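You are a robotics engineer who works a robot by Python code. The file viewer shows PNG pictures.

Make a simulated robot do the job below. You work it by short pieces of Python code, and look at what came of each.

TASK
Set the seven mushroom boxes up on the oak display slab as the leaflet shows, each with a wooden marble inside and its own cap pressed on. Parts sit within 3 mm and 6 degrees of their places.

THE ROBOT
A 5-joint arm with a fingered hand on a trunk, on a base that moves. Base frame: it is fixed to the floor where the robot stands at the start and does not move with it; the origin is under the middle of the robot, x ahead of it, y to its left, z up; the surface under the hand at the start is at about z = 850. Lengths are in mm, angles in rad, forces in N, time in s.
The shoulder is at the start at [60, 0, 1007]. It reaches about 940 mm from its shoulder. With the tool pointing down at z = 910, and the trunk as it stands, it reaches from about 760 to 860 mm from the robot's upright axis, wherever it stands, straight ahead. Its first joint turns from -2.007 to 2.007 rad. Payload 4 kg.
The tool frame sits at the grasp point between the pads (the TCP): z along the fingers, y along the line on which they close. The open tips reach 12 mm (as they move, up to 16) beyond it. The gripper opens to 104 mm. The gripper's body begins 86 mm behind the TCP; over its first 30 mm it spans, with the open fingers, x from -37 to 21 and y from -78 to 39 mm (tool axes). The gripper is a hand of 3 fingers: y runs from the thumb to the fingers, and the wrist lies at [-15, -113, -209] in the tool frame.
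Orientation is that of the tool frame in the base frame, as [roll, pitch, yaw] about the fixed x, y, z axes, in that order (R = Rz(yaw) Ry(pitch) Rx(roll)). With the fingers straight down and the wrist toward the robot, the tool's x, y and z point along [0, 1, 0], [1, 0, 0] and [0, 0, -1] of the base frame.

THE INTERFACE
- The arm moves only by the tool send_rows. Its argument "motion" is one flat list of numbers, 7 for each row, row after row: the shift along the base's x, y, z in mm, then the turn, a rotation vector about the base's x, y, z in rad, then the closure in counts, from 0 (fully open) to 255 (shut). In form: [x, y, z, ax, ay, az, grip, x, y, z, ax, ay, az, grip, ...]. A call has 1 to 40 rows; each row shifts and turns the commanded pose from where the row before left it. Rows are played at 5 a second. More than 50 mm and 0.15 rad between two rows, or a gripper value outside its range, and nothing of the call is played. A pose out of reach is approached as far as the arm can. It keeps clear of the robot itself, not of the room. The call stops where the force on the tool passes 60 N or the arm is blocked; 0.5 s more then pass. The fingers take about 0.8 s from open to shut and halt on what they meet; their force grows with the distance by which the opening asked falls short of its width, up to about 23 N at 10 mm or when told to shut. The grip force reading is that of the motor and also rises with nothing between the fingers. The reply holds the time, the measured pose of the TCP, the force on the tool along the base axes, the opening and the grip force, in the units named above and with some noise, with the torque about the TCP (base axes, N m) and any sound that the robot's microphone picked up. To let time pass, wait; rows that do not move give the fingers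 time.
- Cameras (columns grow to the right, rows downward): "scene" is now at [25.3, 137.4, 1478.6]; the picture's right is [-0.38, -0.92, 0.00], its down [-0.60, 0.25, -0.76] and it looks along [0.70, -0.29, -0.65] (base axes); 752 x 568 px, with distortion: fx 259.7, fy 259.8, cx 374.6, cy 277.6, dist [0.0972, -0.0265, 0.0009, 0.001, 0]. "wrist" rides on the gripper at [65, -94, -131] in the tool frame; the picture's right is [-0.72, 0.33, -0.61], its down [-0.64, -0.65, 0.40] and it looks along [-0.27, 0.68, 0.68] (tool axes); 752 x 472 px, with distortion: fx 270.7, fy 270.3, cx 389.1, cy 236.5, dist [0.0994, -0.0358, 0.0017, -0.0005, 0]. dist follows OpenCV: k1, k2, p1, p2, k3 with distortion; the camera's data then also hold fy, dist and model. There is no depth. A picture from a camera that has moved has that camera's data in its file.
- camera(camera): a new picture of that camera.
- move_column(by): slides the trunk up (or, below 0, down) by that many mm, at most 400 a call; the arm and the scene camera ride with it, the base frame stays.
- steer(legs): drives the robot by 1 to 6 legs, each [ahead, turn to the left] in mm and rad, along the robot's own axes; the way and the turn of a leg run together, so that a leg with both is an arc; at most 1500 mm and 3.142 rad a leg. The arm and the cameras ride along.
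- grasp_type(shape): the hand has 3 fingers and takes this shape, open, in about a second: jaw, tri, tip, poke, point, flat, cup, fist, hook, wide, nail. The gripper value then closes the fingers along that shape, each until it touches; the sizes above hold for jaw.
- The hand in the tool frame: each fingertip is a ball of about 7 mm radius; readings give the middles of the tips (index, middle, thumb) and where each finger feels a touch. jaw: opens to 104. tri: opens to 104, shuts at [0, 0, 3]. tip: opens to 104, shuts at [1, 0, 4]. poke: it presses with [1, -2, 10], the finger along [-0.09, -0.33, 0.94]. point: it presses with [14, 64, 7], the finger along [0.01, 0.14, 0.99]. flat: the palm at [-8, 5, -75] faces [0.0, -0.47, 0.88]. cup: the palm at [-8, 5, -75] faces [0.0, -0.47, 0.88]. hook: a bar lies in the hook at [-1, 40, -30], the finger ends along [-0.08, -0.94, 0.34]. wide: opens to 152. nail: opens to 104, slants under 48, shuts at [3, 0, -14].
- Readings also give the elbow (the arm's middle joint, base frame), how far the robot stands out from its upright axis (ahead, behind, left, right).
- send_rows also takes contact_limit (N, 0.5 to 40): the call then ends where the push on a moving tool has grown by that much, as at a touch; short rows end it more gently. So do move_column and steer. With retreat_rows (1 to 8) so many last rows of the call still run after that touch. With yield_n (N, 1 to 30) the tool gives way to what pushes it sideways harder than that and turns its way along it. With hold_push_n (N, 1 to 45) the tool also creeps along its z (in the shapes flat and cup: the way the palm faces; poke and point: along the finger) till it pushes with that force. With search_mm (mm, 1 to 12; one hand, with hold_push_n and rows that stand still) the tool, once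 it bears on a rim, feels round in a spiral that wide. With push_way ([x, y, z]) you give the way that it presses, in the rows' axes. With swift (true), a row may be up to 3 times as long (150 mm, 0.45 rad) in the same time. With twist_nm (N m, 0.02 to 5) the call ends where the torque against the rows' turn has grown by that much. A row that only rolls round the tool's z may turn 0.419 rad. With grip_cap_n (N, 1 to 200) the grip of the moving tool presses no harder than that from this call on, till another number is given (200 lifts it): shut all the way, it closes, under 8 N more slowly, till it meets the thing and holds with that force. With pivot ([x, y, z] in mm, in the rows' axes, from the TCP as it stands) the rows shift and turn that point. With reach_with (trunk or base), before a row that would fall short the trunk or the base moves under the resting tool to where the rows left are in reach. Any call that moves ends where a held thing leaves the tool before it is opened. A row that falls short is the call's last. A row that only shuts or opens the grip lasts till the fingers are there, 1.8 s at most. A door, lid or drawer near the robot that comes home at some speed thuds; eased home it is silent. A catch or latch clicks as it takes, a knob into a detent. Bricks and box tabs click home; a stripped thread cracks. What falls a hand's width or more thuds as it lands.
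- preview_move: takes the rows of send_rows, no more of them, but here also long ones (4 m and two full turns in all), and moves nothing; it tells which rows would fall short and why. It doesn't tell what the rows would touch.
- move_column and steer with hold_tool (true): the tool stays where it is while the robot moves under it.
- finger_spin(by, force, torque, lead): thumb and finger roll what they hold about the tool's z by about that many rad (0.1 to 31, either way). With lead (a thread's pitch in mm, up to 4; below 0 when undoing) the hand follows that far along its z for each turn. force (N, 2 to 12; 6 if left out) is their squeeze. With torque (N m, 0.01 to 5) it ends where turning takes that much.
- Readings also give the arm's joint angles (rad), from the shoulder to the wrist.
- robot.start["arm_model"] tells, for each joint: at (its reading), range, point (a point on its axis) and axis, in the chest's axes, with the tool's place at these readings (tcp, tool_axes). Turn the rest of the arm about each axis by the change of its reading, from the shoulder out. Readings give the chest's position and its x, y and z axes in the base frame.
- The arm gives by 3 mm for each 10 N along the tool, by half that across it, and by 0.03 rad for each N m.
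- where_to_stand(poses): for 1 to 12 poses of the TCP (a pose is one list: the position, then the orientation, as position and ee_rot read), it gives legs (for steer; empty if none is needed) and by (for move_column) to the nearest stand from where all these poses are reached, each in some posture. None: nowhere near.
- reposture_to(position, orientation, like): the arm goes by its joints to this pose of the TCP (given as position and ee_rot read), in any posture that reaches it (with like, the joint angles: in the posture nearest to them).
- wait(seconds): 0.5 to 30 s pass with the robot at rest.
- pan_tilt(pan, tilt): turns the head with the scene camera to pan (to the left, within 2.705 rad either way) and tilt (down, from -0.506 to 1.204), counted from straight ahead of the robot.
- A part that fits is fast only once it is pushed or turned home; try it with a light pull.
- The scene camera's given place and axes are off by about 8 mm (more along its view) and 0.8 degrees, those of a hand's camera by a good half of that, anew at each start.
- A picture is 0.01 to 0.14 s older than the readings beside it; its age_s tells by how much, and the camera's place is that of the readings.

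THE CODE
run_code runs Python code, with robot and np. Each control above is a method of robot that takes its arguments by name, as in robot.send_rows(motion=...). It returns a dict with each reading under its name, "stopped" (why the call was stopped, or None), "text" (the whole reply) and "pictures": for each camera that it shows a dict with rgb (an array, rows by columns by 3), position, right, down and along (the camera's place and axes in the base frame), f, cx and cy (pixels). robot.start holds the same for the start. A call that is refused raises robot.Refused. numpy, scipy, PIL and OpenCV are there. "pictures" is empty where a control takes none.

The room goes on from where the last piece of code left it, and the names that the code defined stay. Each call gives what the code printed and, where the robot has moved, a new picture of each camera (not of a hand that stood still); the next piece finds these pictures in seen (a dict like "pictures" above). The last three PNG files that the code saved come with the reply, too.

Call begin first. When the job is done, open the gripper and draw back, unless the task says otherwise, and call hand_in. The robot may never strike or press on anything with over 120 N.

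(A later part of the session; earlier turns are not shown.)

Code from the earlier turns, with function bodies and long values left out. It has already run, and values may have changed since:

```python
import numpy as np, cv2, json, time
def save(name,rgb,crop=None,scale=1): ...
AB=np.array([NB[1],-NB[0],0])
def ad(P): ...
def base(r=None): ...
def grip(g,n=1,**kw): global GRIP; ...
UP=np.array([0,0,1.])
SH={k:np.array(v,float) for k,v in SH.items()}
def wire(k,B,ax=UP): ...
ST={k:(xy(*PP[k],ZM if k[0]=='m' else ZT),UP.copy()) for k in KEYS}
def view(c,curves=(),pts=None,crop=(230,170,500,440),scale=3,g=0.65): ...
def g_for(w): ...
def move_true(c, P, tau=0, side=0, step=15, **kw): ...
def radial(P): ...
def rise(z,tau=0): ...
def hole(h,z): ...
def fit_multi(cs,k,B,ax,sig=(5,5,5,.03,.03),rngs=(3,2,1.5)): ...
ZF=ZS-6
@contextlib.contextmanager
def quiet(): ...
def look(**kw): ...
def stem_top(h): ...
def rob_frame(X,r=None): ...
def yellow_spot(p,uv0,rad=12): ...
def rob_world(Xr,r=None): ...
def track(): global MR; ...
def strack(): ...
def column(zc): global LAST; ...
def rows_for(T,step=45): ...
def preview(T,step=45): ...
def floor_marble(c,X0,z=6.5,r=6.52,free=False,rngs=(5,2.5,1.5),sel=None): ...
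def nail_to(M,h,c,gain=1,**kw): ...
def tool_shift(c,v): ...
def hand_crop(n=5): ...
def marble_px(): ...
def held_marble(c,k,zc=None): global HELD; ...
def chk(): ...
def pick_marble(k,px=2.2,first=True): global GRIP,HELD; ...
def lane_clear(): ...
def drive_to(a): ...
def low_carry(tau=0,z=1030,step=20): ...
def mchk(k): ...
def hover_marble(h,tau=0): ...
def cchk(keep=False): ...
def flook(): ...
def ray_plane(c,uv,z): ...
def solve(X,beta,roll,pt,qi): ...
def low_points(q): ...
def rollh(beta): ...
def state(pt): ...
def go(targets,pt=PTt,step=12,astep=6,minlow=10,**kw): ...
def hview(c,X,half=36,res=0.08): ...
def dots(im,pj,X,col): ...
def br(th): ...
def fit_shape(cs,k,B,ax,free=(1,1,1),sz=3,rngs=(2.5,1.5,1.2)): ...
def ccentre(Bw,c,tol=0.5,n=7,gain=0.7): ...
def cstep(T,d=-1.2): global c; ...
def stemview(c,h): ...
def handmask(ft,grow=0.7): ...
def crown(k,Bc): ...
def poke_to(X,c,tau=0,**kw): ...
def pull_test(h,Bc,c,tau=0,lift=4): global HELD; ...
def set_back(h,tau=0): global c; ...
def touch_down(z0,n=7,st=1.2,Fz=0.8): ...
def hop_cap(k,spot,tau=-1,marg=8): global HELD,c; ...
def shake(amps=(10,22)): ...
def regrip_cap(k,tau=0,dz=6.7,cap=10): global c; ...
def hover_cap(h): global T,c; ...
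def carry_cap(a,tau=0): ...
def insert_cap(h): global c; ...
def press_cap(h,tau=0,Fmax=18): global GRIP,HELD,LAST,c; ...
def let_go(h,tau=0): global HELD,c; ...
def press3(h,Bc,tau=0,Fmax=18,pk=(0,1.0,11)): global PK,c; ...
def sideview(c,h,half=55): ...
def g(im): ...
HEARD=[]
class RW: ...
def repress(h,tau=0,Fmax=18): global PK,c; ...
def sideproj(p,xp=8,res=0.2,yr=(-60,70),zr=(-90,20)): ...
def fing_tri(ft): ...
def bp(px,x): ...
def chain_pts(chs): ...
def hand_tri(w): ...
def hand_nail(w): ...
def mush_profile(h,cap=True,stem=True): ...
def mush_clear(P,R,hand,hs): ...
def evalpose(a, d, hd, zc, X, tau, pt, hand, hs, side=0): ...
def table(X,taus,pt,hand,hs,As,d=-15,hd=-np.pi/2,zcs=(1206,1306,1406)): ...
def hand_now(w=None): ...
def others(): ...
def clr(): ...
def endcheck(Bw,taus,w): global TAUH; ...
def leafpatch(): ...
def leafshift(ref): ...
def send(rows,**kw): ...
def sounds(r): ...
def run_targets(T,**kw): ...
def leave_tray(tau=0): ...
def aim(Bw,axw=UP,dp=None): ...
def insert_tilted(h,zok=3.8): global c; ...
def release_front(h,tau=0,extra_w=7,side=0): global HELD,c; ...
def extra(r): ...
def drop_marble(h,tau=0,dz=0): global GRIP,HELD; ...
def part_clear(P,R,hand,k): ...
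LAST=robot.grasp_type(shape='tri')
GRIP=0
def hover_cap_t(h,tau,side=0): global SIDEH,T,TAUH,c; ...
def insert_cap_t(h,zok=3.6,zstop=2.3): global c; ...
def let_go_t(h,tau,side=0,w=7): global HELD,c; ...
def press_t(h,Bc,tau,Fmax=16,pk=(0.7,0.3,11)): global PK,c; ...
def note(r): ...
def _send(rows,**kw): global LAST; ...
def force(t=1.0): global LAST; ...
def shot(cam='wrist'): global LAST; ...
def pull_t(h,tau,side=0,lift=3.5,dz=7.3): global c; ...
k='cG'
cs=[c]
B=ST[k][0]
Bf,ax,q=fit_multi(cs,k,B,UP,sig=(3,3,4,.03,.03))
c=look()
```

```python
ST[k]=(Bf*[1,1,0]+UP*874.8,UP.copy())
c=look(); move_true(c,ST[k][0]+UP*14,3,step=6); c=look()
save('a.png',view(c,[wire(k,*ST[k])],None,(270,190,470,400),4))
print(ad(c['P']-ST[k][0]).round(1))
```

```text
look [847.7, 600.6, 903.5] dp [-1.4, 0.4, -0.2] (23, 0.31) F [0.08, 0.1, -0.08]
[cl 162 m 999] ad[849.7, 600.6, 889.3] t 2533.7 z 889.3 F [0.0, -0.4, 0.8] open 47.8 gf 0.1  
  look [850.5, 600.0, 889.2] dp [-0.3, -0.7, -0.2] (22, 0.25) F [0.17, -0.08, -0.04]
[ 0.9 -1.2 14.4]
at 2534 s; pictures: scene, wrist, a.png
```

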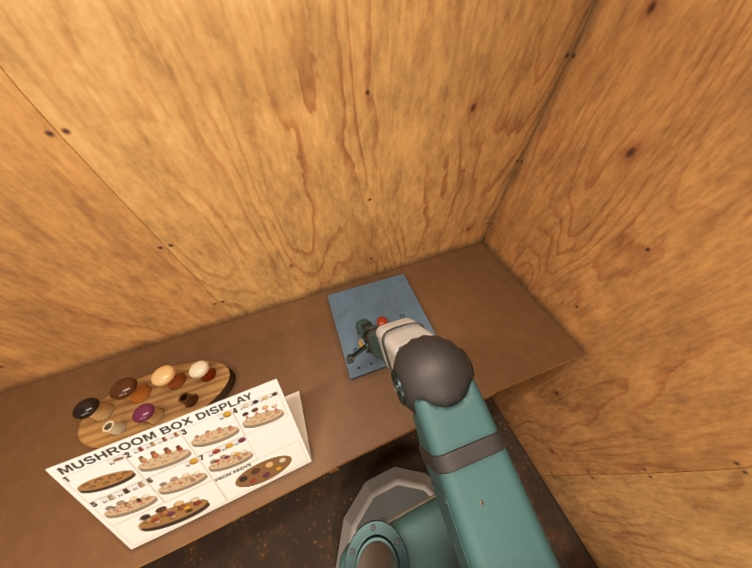

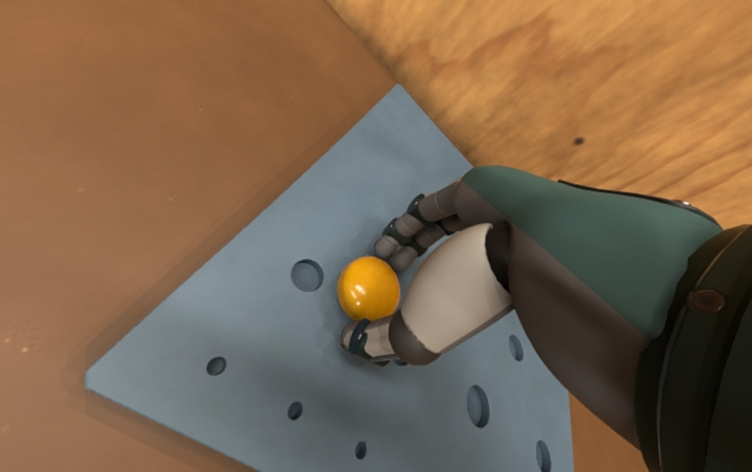

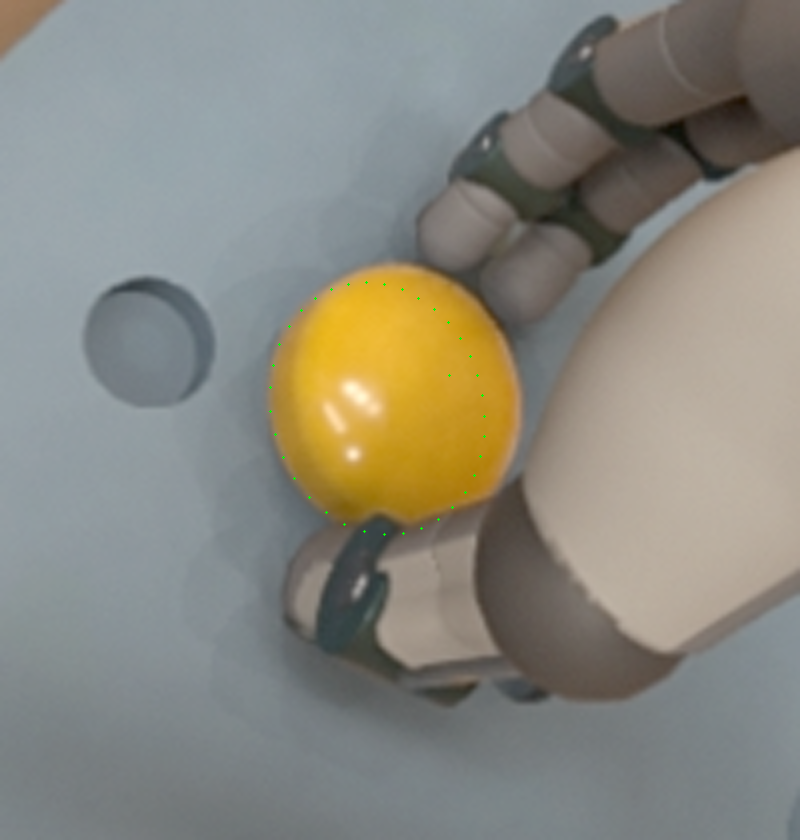

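```python
regrip_cap(k,3,dz=7.2)
shake((18,)); force(4); v=cchk(); save('a.png',v)
```

```text
[ 0.2 -0.2  7.2] [0.08, 0.36, 0.43]
['fingertips: [[8.7, 25.7, 4.3], [-7.8, 24.2, 3.5], [0.4, -26.3, 2.9]]', 'touch: [[7.0, 20.7, 4.7], [-7.0, 20.4, 3.2], [0.8, -20.5, 2.1]]'] 35.4
  held cG [0.3 1.4 7.1] [ 0.   -0.05 -1.  ]
   cap in tool [0.3 1.4 7.1] [ 0.01 -0.05 -1.  ] model [0.3 1.4 7.1] [ 0.   -0.05 -1.  ] open 36.1 10.3
   cap in tool [0.2 1.4 7.1] [ 0.01 -0.04 -1.  ] model [0.3 1.4 7.1] [ 0.   -0.05 -1.  ] open 35.3 10.1
   cap in tool [0.6 1.4 7.1] [ 0.01 -0.04 -1.  ] model [0.3 1.4 7.1] [ 0.   -0.05 -1.  ] open 32.8 10.1
at 2547 s; pictures: scene, wrist, b.png, a.png
```

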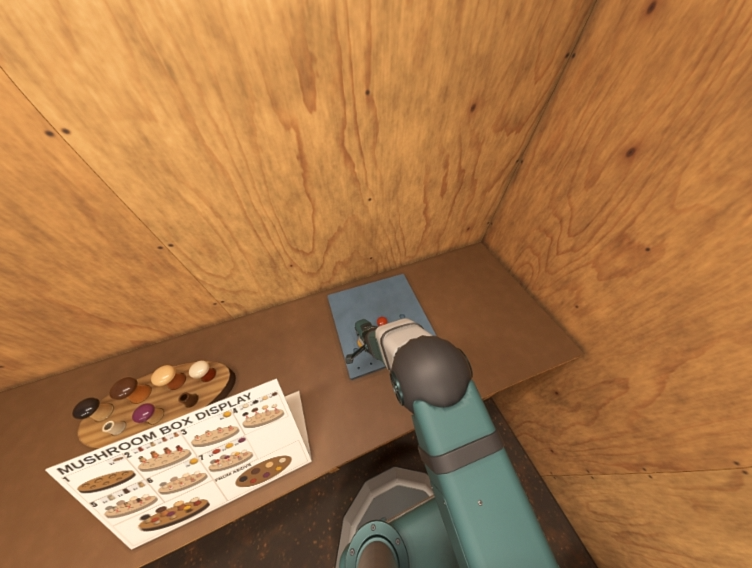

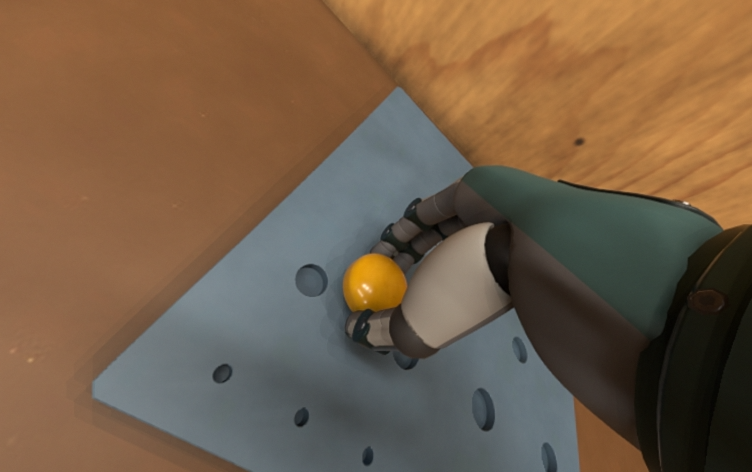

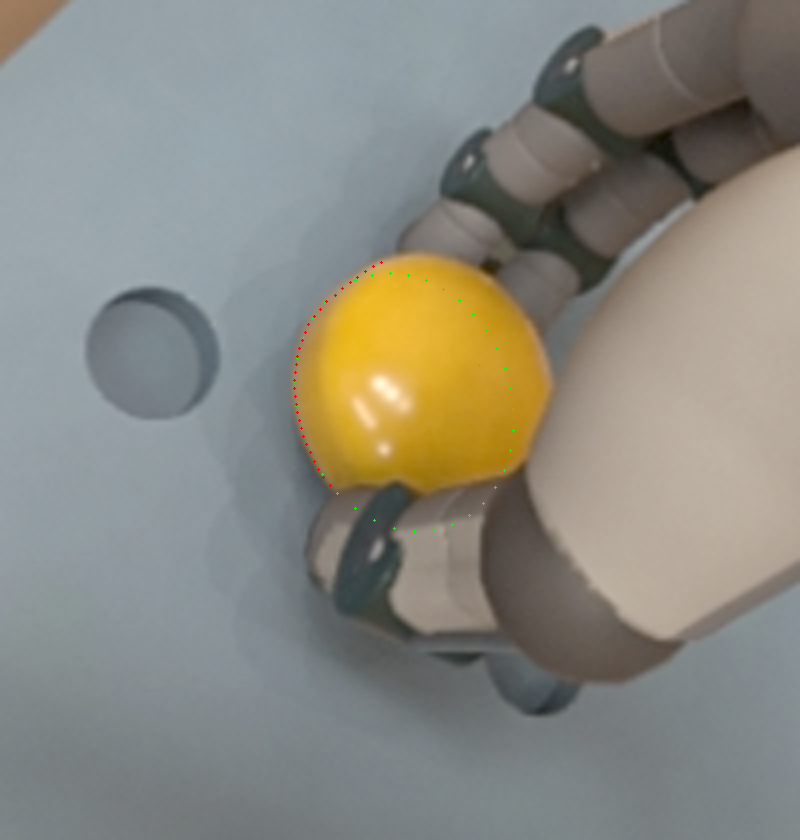

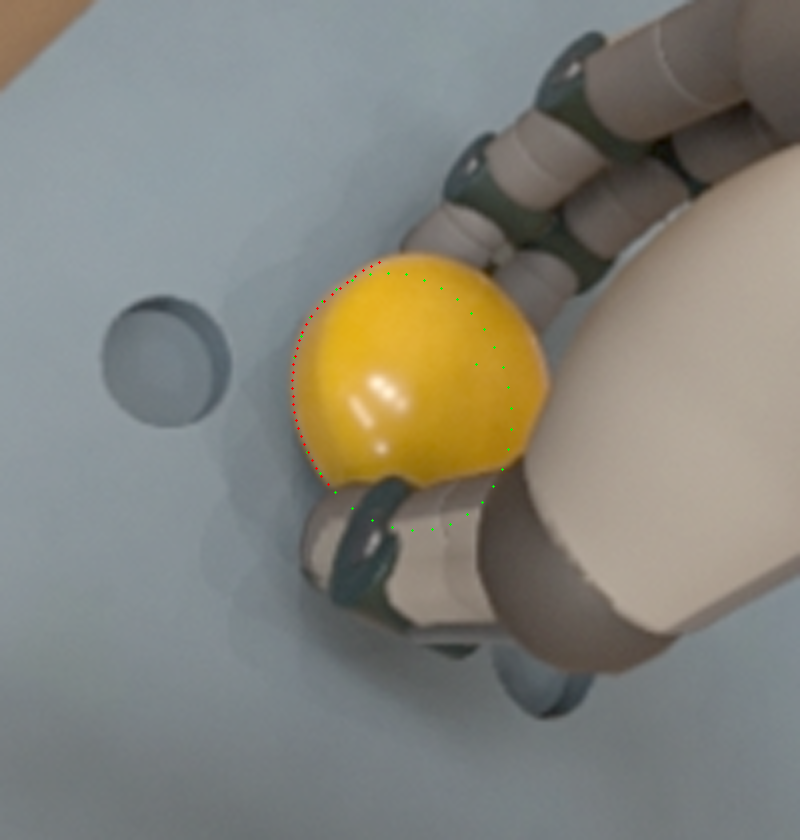

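```python
for i in range(4):
    force(3); print(LAST['opening'],LAST['grip_force'],extra(LAST)[:2])
v=cchk(); save('a.png',v)
```

```text
33.0 10.0 ['fingertips: [[8.6, 25.0, 4.1], [-9.6, 24.4, 3.5], [0.4, -26.3, 2.9]]', 'touch: [[6.5, 20.0, 4.4], [-8.0, 19.2, 3.8], [-0.1, -20.9, 2.2]]']
33.9 10.3 ['fingertips: [[8.6, 25.0, 4.1], [-9.6, 24.4, 3.5], [-0.8, -26.1, 3.0]]', 'touch: [[6.7, 20.3, 4.1], [-7.9, 18.7, 4.6], [0.6, -21.2, 1.6]]']
33.7 9.8 ['fingertips: [[8.6, 25.0, 4.1], [-9.6, 24.4, 3.5], [0.4, -25.9, 3.5]]', 'touch: [[7.7, 20.3, 3.6], [-7.4, 18.6, 3.8], [0.2, -21.6, 2.9]]']
33.7 10.0 ['fingertips: [[8.6, 25.0, 4.1], [-9.6, 24.4, 3.5], [0.4, -25.9, 3.5]]', 'touch: [[6.7, 19.0, 4.4], [-8.4, 19.1, 3.6], [0.1, -20.6, 1.9]]']
   cap in tool [-0.1  1.5  7. ] [ 0.01 -0.04 -1.  ] model [0.3 1.4 7.1] [ 0.   -0.05 -1.  ] open 33.7 10.2
at 2560 s; pictures: scene, wrist, a.png
```

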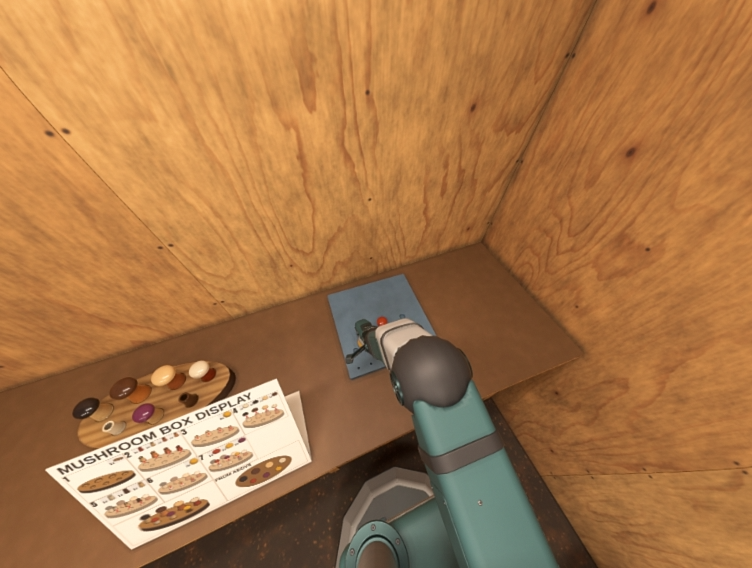

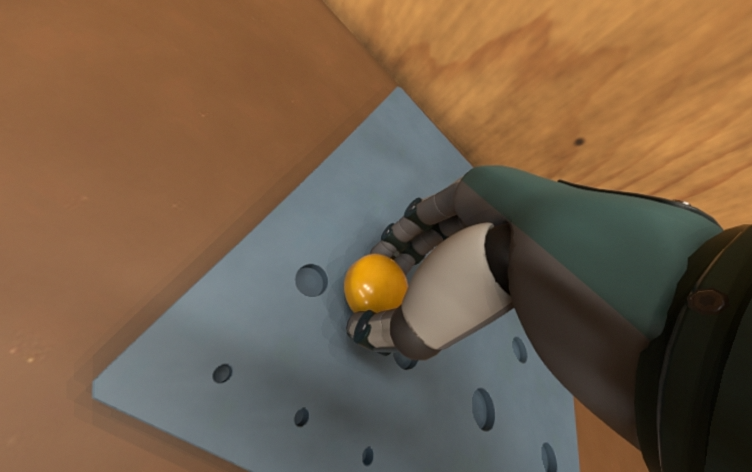

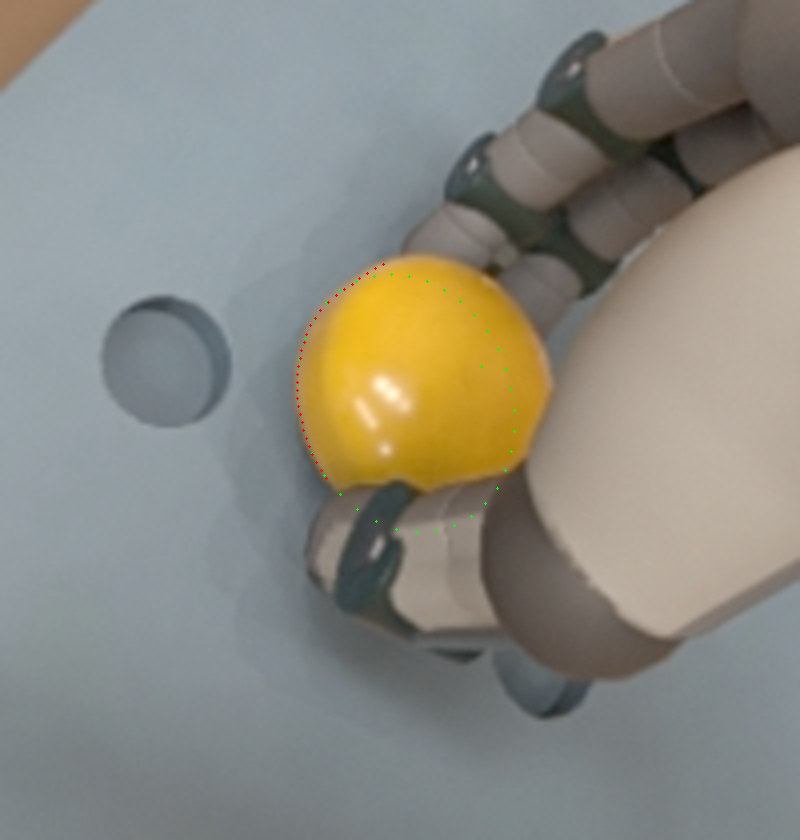

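```python
carry_cap(280,3); h='G'; SKIPM=['G']; T=stem_top(h)
endcheck(T+UP*2,(7,8,9,10),2*SH[k][0]+5)
print(HEARD)
```

```text
cap in tool [-0.1  1.2  7.1] [ 0.01 -0.05 -1.  ] model [0.3 1.4 7.1] [ 0.   -0.05 -1.  ] open 33.8 10.1
[286.1  -15.22  -1.56]
   cap in tool [-0.1  1.2  7.2] [ 0.01 -0.04 -1.  ] model [0.3 1.4 7.1] [ 0.   -0.05 -1.  ] open 33.8 9.6
7 leaflet 6 roll mush 9 D part tilt 4.3
8 leaflet 10 wrist mush 8 D part tilt 5.3
9 leaflet 14 wrist mush 8 D part tilt 6.3
10 leaflet 17 wrist mush 8 C part tilt 7.3
[]
at 2571 s; pictures: scene, wrist
```

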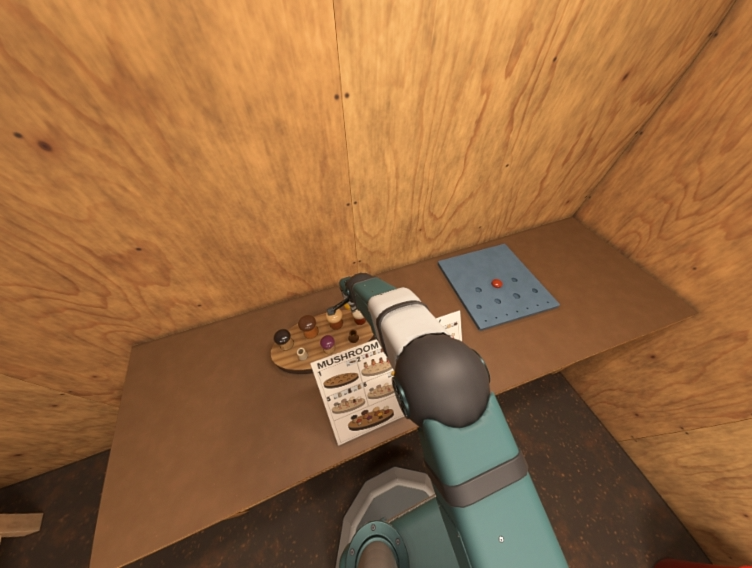

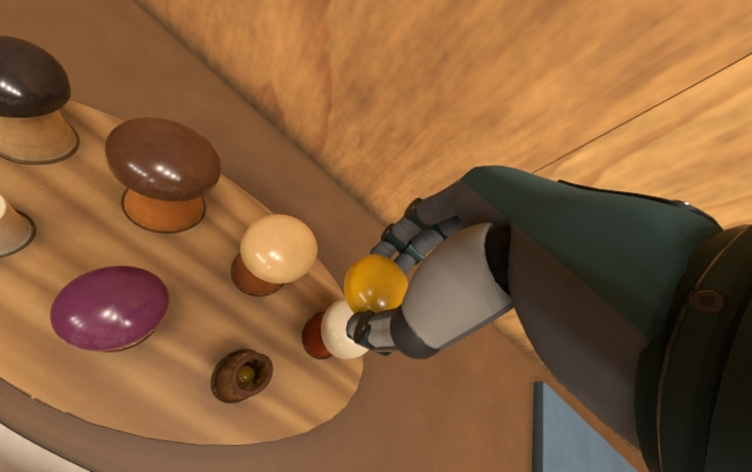

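```python
hover_cap_t(h,8.5)
```

```text
stem [-0.  -0.3  0. ] (32, 0.58) leaflet 26 cam, mushrooms 35D
   err [-0.  -0.1 13. ] held [-0.   1.   7.2] [ 0.   -0.05 -1.  ] axis [-0.01  0.1   0.99] (81, 0.41)
   err [ 0.6  0.3 -0.5] held [0.1 1.2 7.2] [ 0.   -0.05 -1.  ] axis [-0.01  0.1   0.99] (67, 0.46)
   err [ 0.  -0.8 -0.1] held [0.  1.2 7.2] [ 0.   -0.05 -1.  ] axis [-0.    0.1   0.99] (68, 0.46)
   err [-0.  -0.8 -0.1] held [0.1 1.2 7.2] [ 0.   -0.05 -1.  ] axis [-0.    0.1   0.99] (68, 0.46)
   err [-0.2 -0.4 -0.1] held [0.2 1.6 7.1] [ 0.   -0.05 -1.  ] axis [-0.    0.1   0.99] (68, 0.47)
leaflet 15 roll, mushrooms 14D
at 2580 s; pictures: scene, wrist, a.png
```

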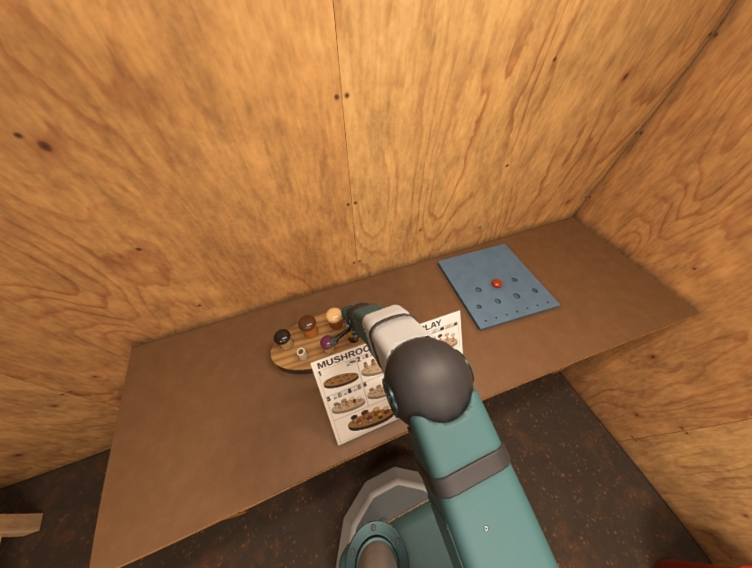

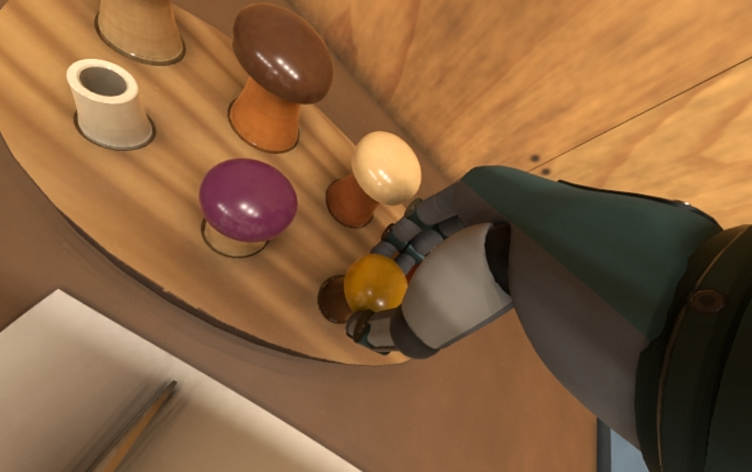

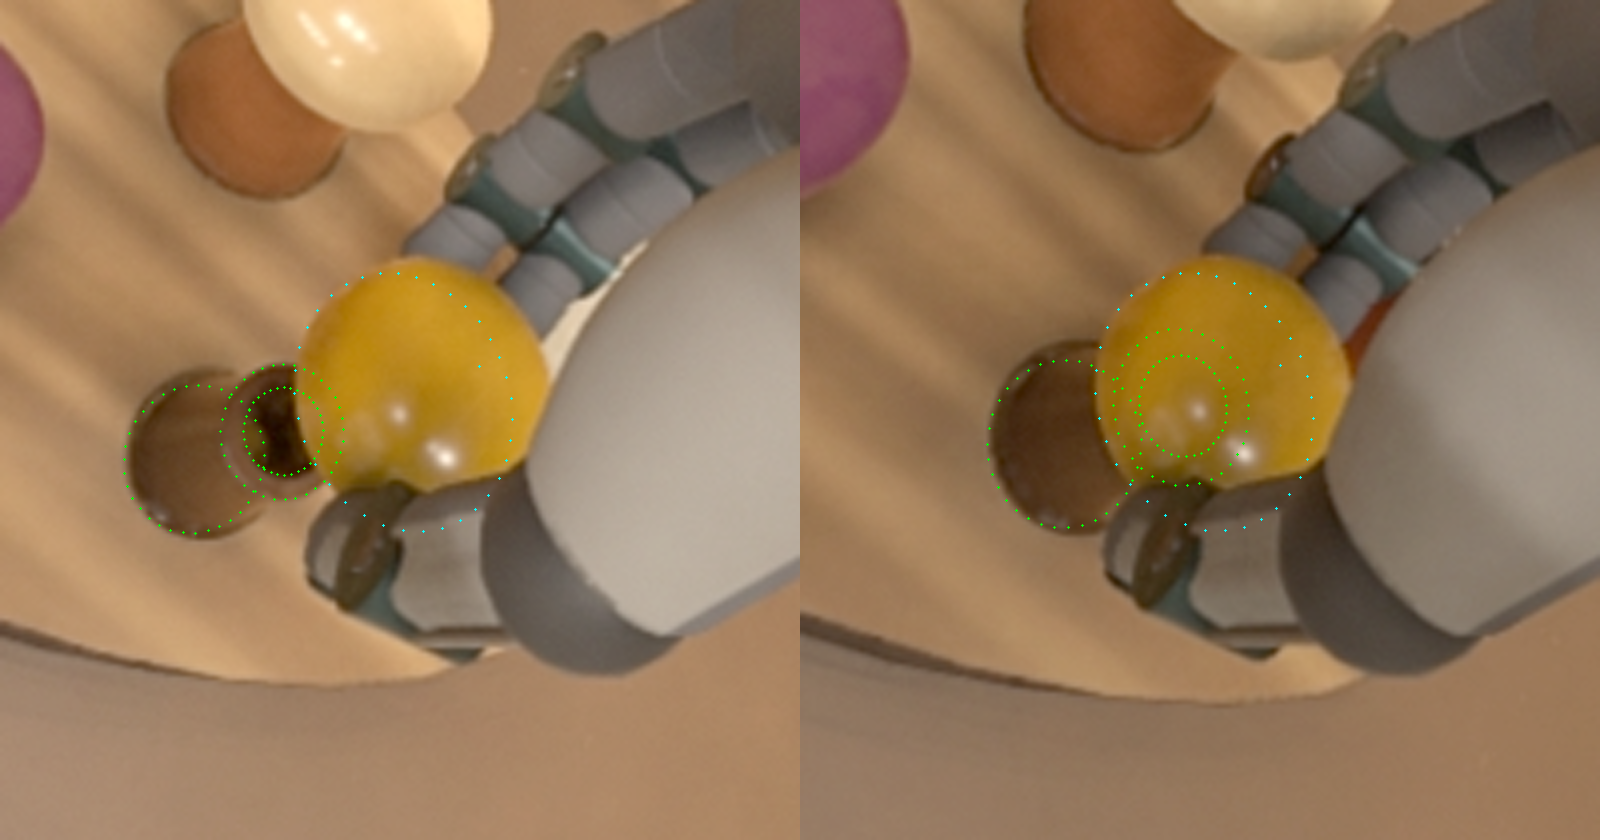

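```python
ok=insert_cap_t(h); print(ok,HEARD)
```

```text
model [0.1 0.8 8. ] seen [0.5 0.8 8. ] F [-0.15  0.   -0.54] [0.03, -0.01, -0.01] 34.5 []
  model [0.  1.1 7. ] seen [0.4 1.1 7. ] F [-0.04  0.09 -0.32] [0.0, 0.0, 0.02] 34.5 []
  model [ 0.3 -0.2  6.1] seen [0.4 0.  6.1] F [ 0.09 -0.35 -0.21] [-0.02, -0.01, 0.02] 34.7 []
  model [-0.  -0.9  4.5] seen [ 0.1 -0.6  4.5] F [-0.07  0.   -0.03] [-0.01, 0.0, 0.04] 34.7 []
  model [ 0.6 -0.7  4.2] seen [ 0.7 -0.5  4.2] F [0.17 0.08 0.15] [-0.01, 0.02, -0.03] 34.8 []
  model [ 0.6 -0.   2.4] seen [ 0.9 -0.2  2.5] F [ 0.03  0.27 -0.12] [-0.01, 0.0, 0.0] 34.3 []
  model [-0.1 -0.3  1.9] seen [ 0.2 -0.2  1.9] F [0.98 0.22 1.49] [0.02, -0.01, -0.04] 34.7 []
leaflet 11 roll, mushrooms 12D
True []
at 2591 s; pictures: scene, wrist
```

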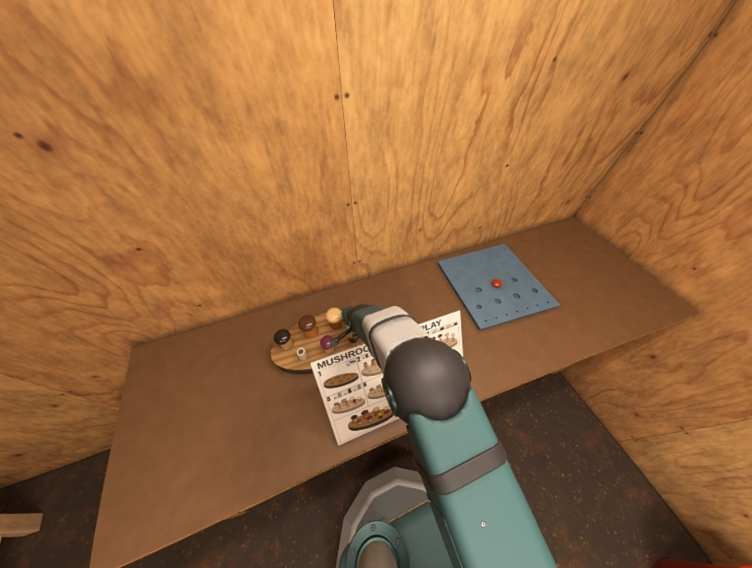

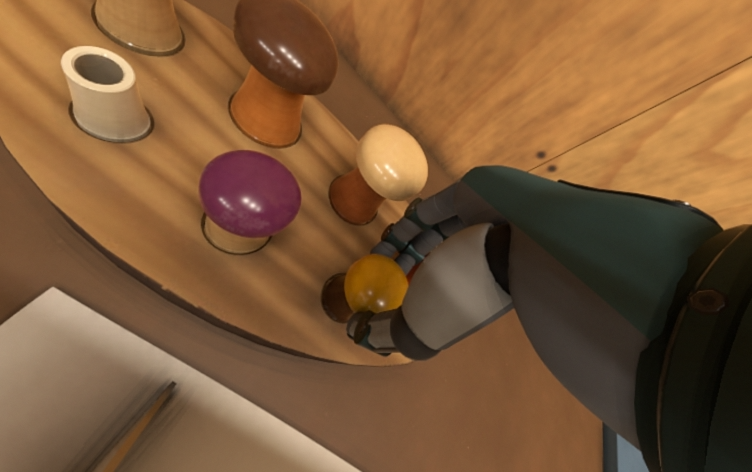

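```python
Bc=let_go_t(h,8.5,w=6)
```

```text
leaflet 11 roll, mushrooms 8D 47.4 ['fingertips: [[8.9, 30.6, 4.0], [-9.3, 31.0, 4.6], [-1.2, -32.1, 3.8]]', "joints allow a turn about the tool's z of: [0.0, 0.0]"]
CAP [-0.  -0.5  2.5] [-0.01 -0.03  1.  ] (135, 0.43, [0.34, 0.17, 0.58, 2.92, 2.69])
at 2596 s; pictures: scene, wrist, a.png
```

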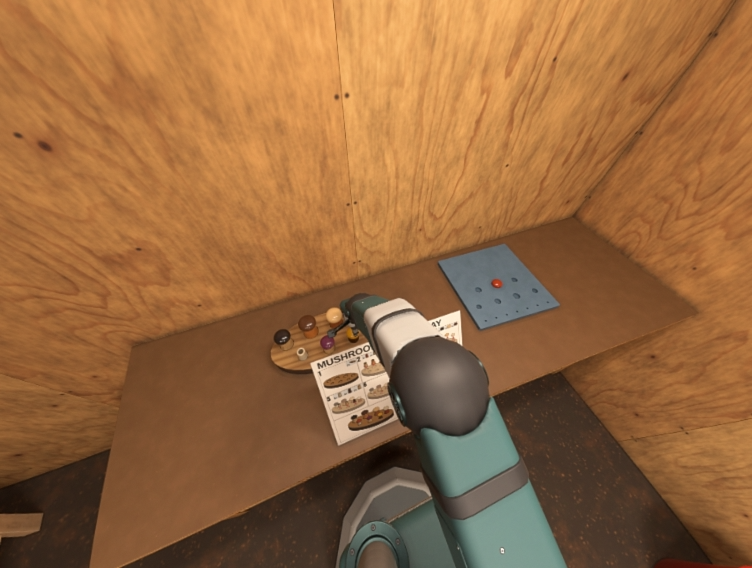

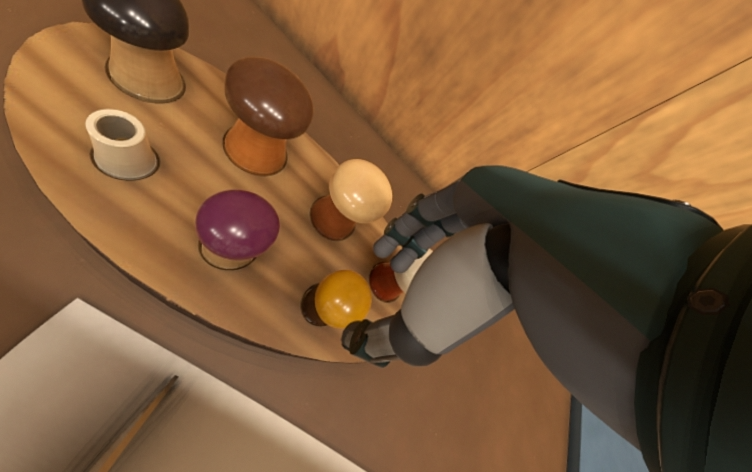

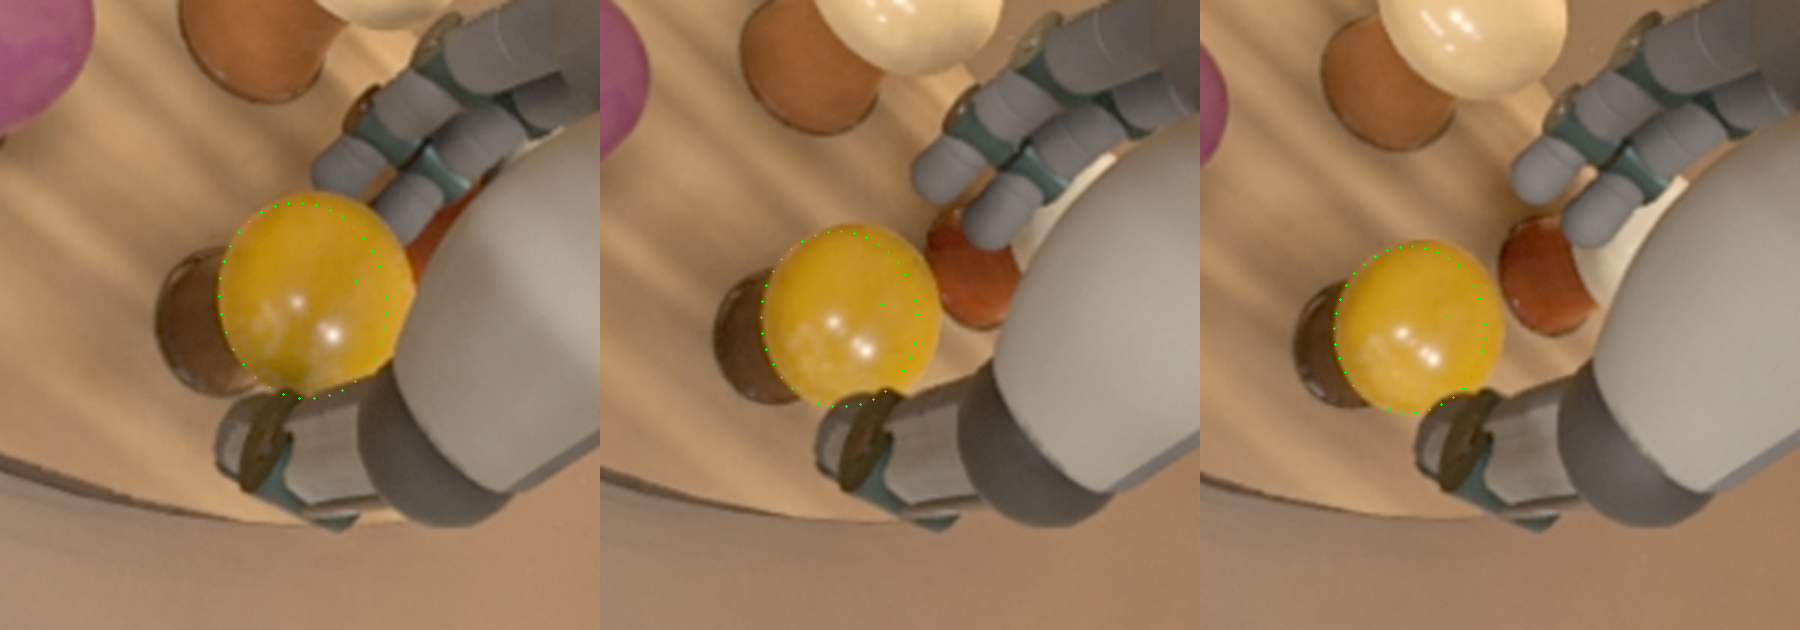

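```python
cs=[c]
with quiet():
    move_true(c,c['P']+UP*15+AB*35,8.5,step=10); c=look(); cs.append(c)
    move_true(c,c['P']+UP*5+AB*50,8.5,step=10); c=look(); cs.append(c)
T=stem_top(h)
Bc2,ax,q=fit_multi(cs,k,T+UP*0.7,UP,sig=(3,3,2,.05,.05)); print('CAP',ad(Bc2-T).round(1),ad(ax).round(3),q,clr())
save('a.png',np.hstack([view(cc,[wire(k,T+UP*.7)],None,(130,190,400,400),3) for cc in cs[1:]]))
```

```text
CAP [ 0.4 -0.2  1.6] [-0.01 -0.04  1.  ] (234, 0.59, [0.2, 0.14, 0.38, 3.11, 3.34]) leaflet 42 roll, mushrooms 46D
at 2600 s; pictures: scene, wrist, a.png
```

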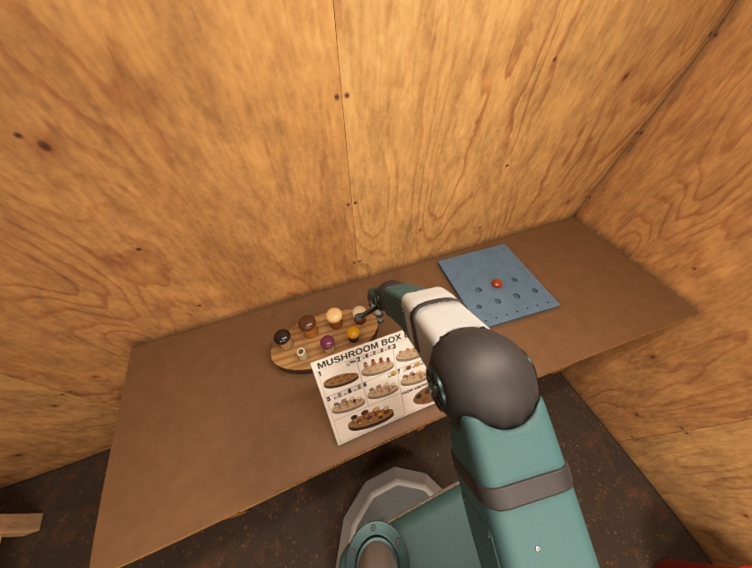

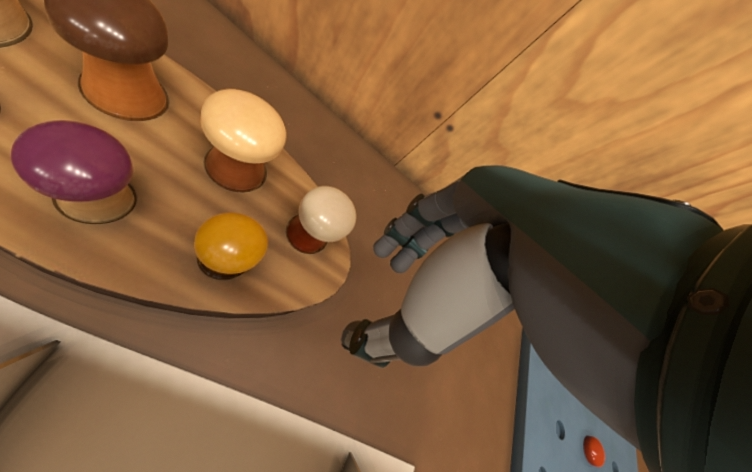

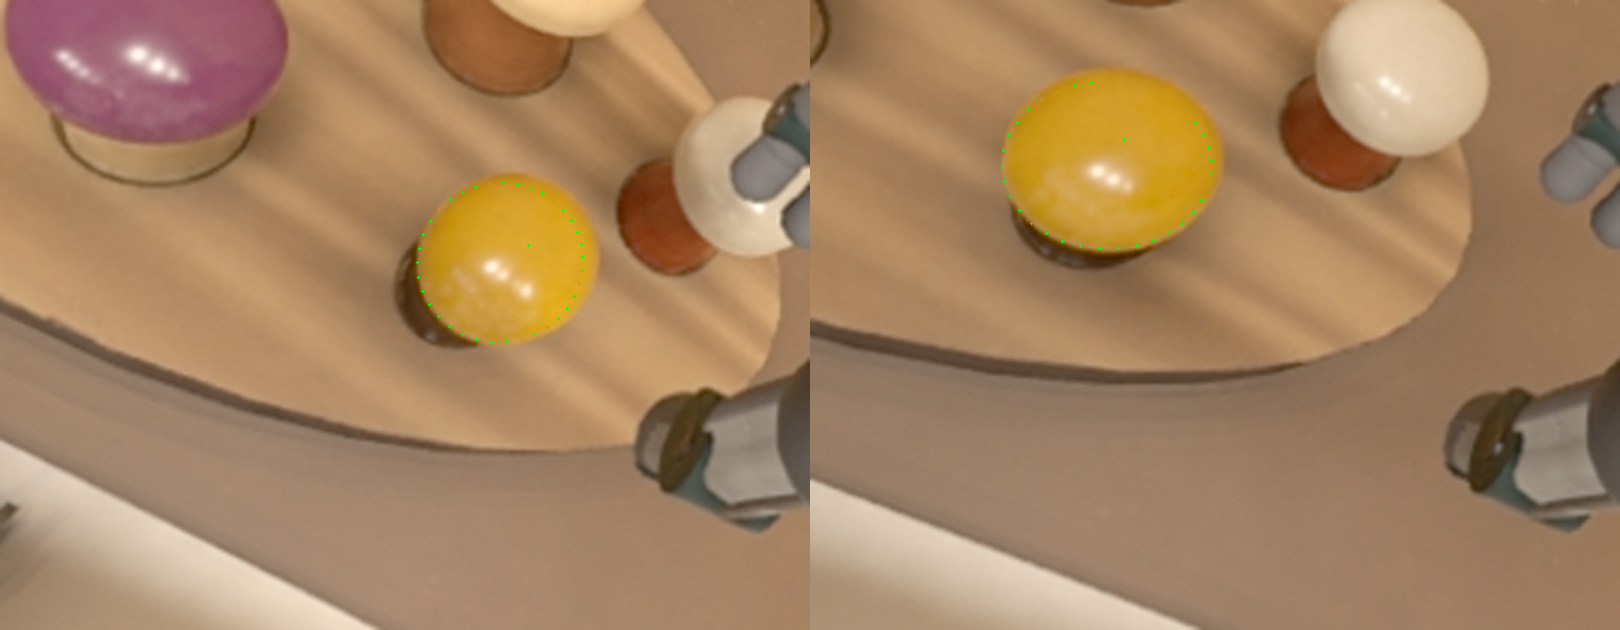

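```python
Bc=(Bc+Bc2)/2*[1,1,0]+UP*(T[2]+1.2)
with quiet():
    move_true(c,Bc+UP*62,6.5,step=12); c=look()
print(clr())
print(press_t(h,Bc,6.5))
```

```text
leaflet 23 cam, mushrooms 34C
leaflet 12 cam, mushrooms 32D
   [0.3 0.4 1.5] [-0.4  0.1  2.5] leaflet 12 cam, mushrooms 30D []
   [0.  1.  1.1] [ 0.1 -0.3  4.2] leaflet 12 cam, mushrooms 30D []
   [0.1 1.3 0.9] [-0.6 -0.2  6.7] leaflet 14 cam, mushrooms 29D []
   [-0.1  1.4  0.5] [-0.   0.6  9.5] leaflet 14 cam, mushrooms 29D []
   [-0.7  1.4  0.6] [-1.8  0.6 12.1] leaflet 14 cam, mushrooms 31D [(2619.7, 'heard: snap')]
[(2619.7, 'heard: snap')]
CAP off seat axis [ 0.4 -0.6  2.1] [-0.01 -0.01  1.  ] (156, 0.56, [0.24, 0.13, 0.54, 1.83, 1.88])
True
at 2626 s; pictures: scene, wrist, b.png
```

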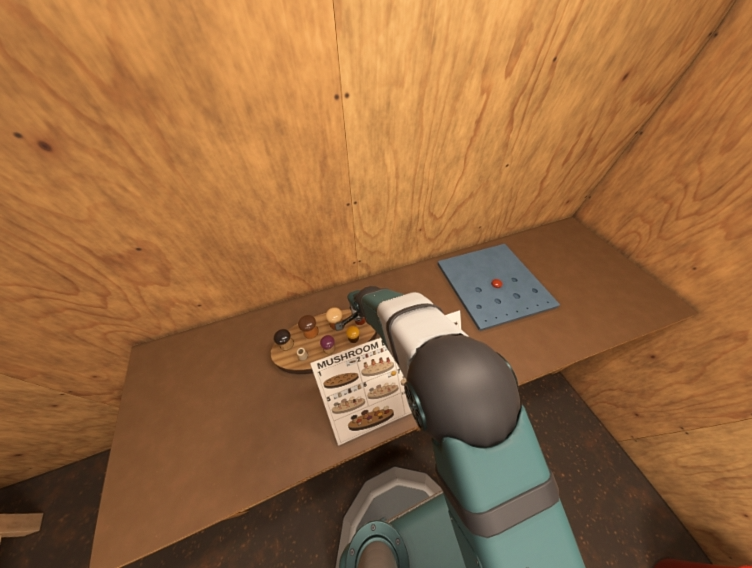

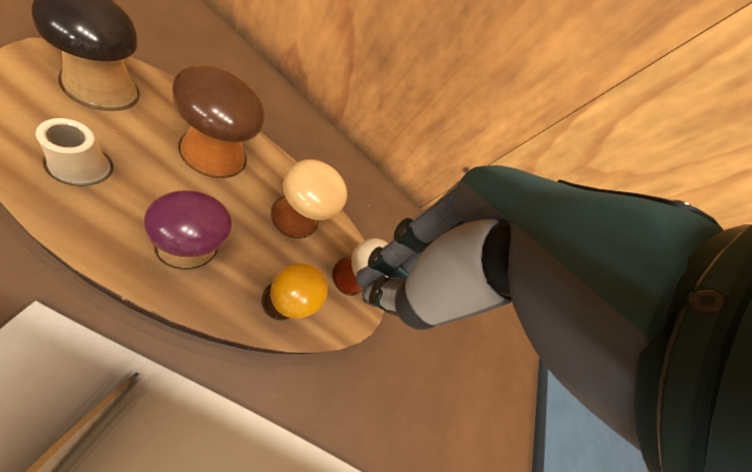

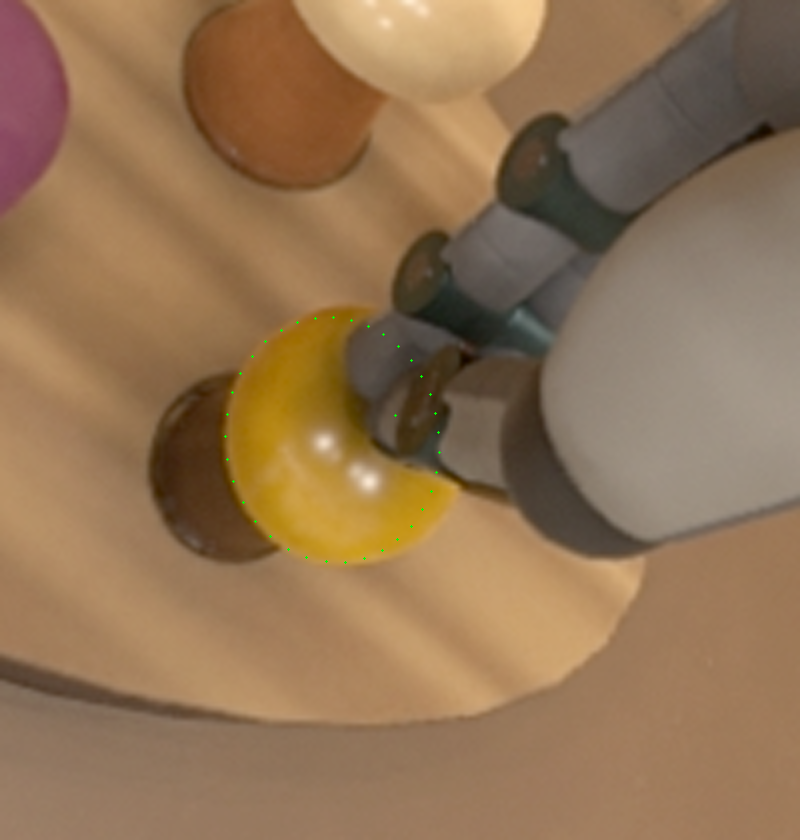

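```python
ims=pull_t(h,9,dz=7.6)
```

```text
[ 0.8 -0.2 -0.7] leaflet 14 roll, mushrooms 6D
['fingertips: [[9.1, 26.3, 4.6], [-9.1, 24.9, 4.2], [-0.9, -26.8, 2.9]]', 'touch: [[8.3, 20.1, 4.2], [-6.7, 18.9, 4.5], [0.5, -21.5, 0.2]]']
  look [316.8, 623.6, 942.3] dp [-1.1, -0.6, 0.0] (61, 0.44) F [-0.11, 0.11, 0.56]
  look [316.9, 623.3, 947.4] dp [-0.1, -0.2, -0.2] (65, 0.42) F [-0.12, 0.16, -0.16]
lift 5.0 [-0.09 -0.13 -0.48]
    4.0 [ 0.32 -0.05 -0.04]
    2.6 [-0.33  0.31 -0.39]
    1.1 [-0.1  -0.42 -0.56]
    -0.2 [ 0.07  0.2  -0.38]
CAP off seat axis [-0.5 -0.7  2.5] [-0.01 -0.02  1.  ] (149, 0.54, [0.25, 0.13, 0.48, 1.82, 1.8]) [(2619.7, 'heard: snap')]
at 2649 s; pictures: scene, wrist, a.png
```

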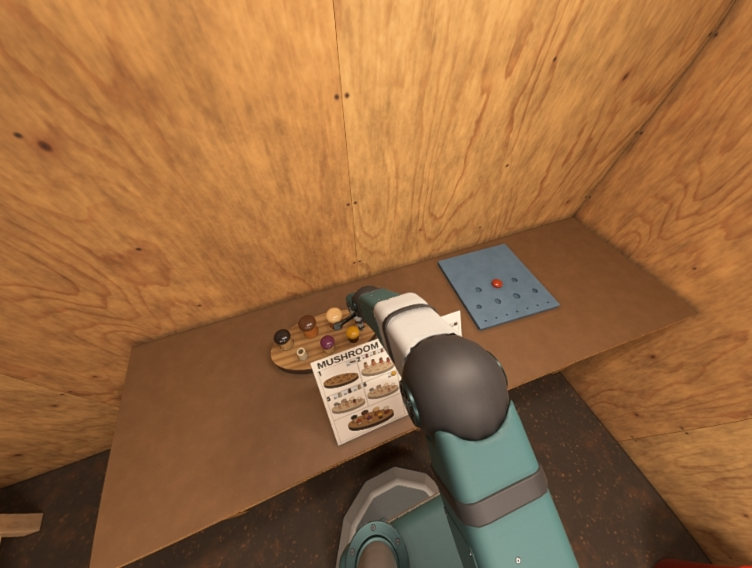

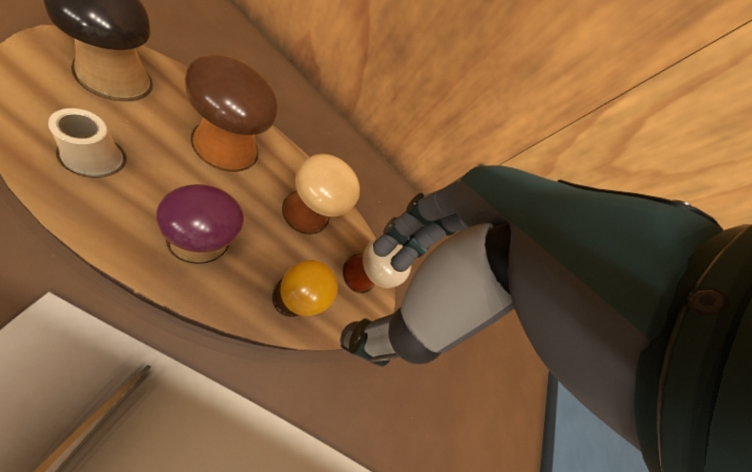

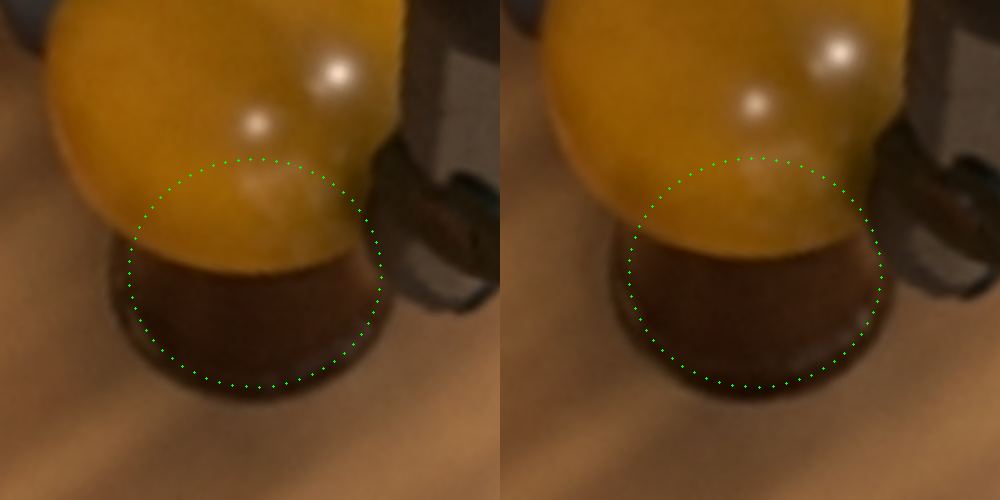

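```python
SKIPM=[]; TAUH=None
with quiet():
    rise(1035,9); low_carry()
k='cE'
grip(g_for(2*SH[k][0]+8),3)
print(clr(),ad(np.array(LAST['position'])))
with quiet(): drive_to(880)
print(base(),ad(ST[k][0]),SH[k]); c=look()
```

```text
leaflet 74 cam, mushrooms 61C [ 333.46  683.21 1031.6 ]
[876.01 -11.25  -1.57] [938.17 656.1  868.76] [19.22  7.53 10.26]
  look [937.3, 681.1, 1030.6] dp [0.2, -0.5, -0.2] (31, 0.28) F [0.3, -0.16, 0.13]
at 2659 s; pictures: scene, wrist
```

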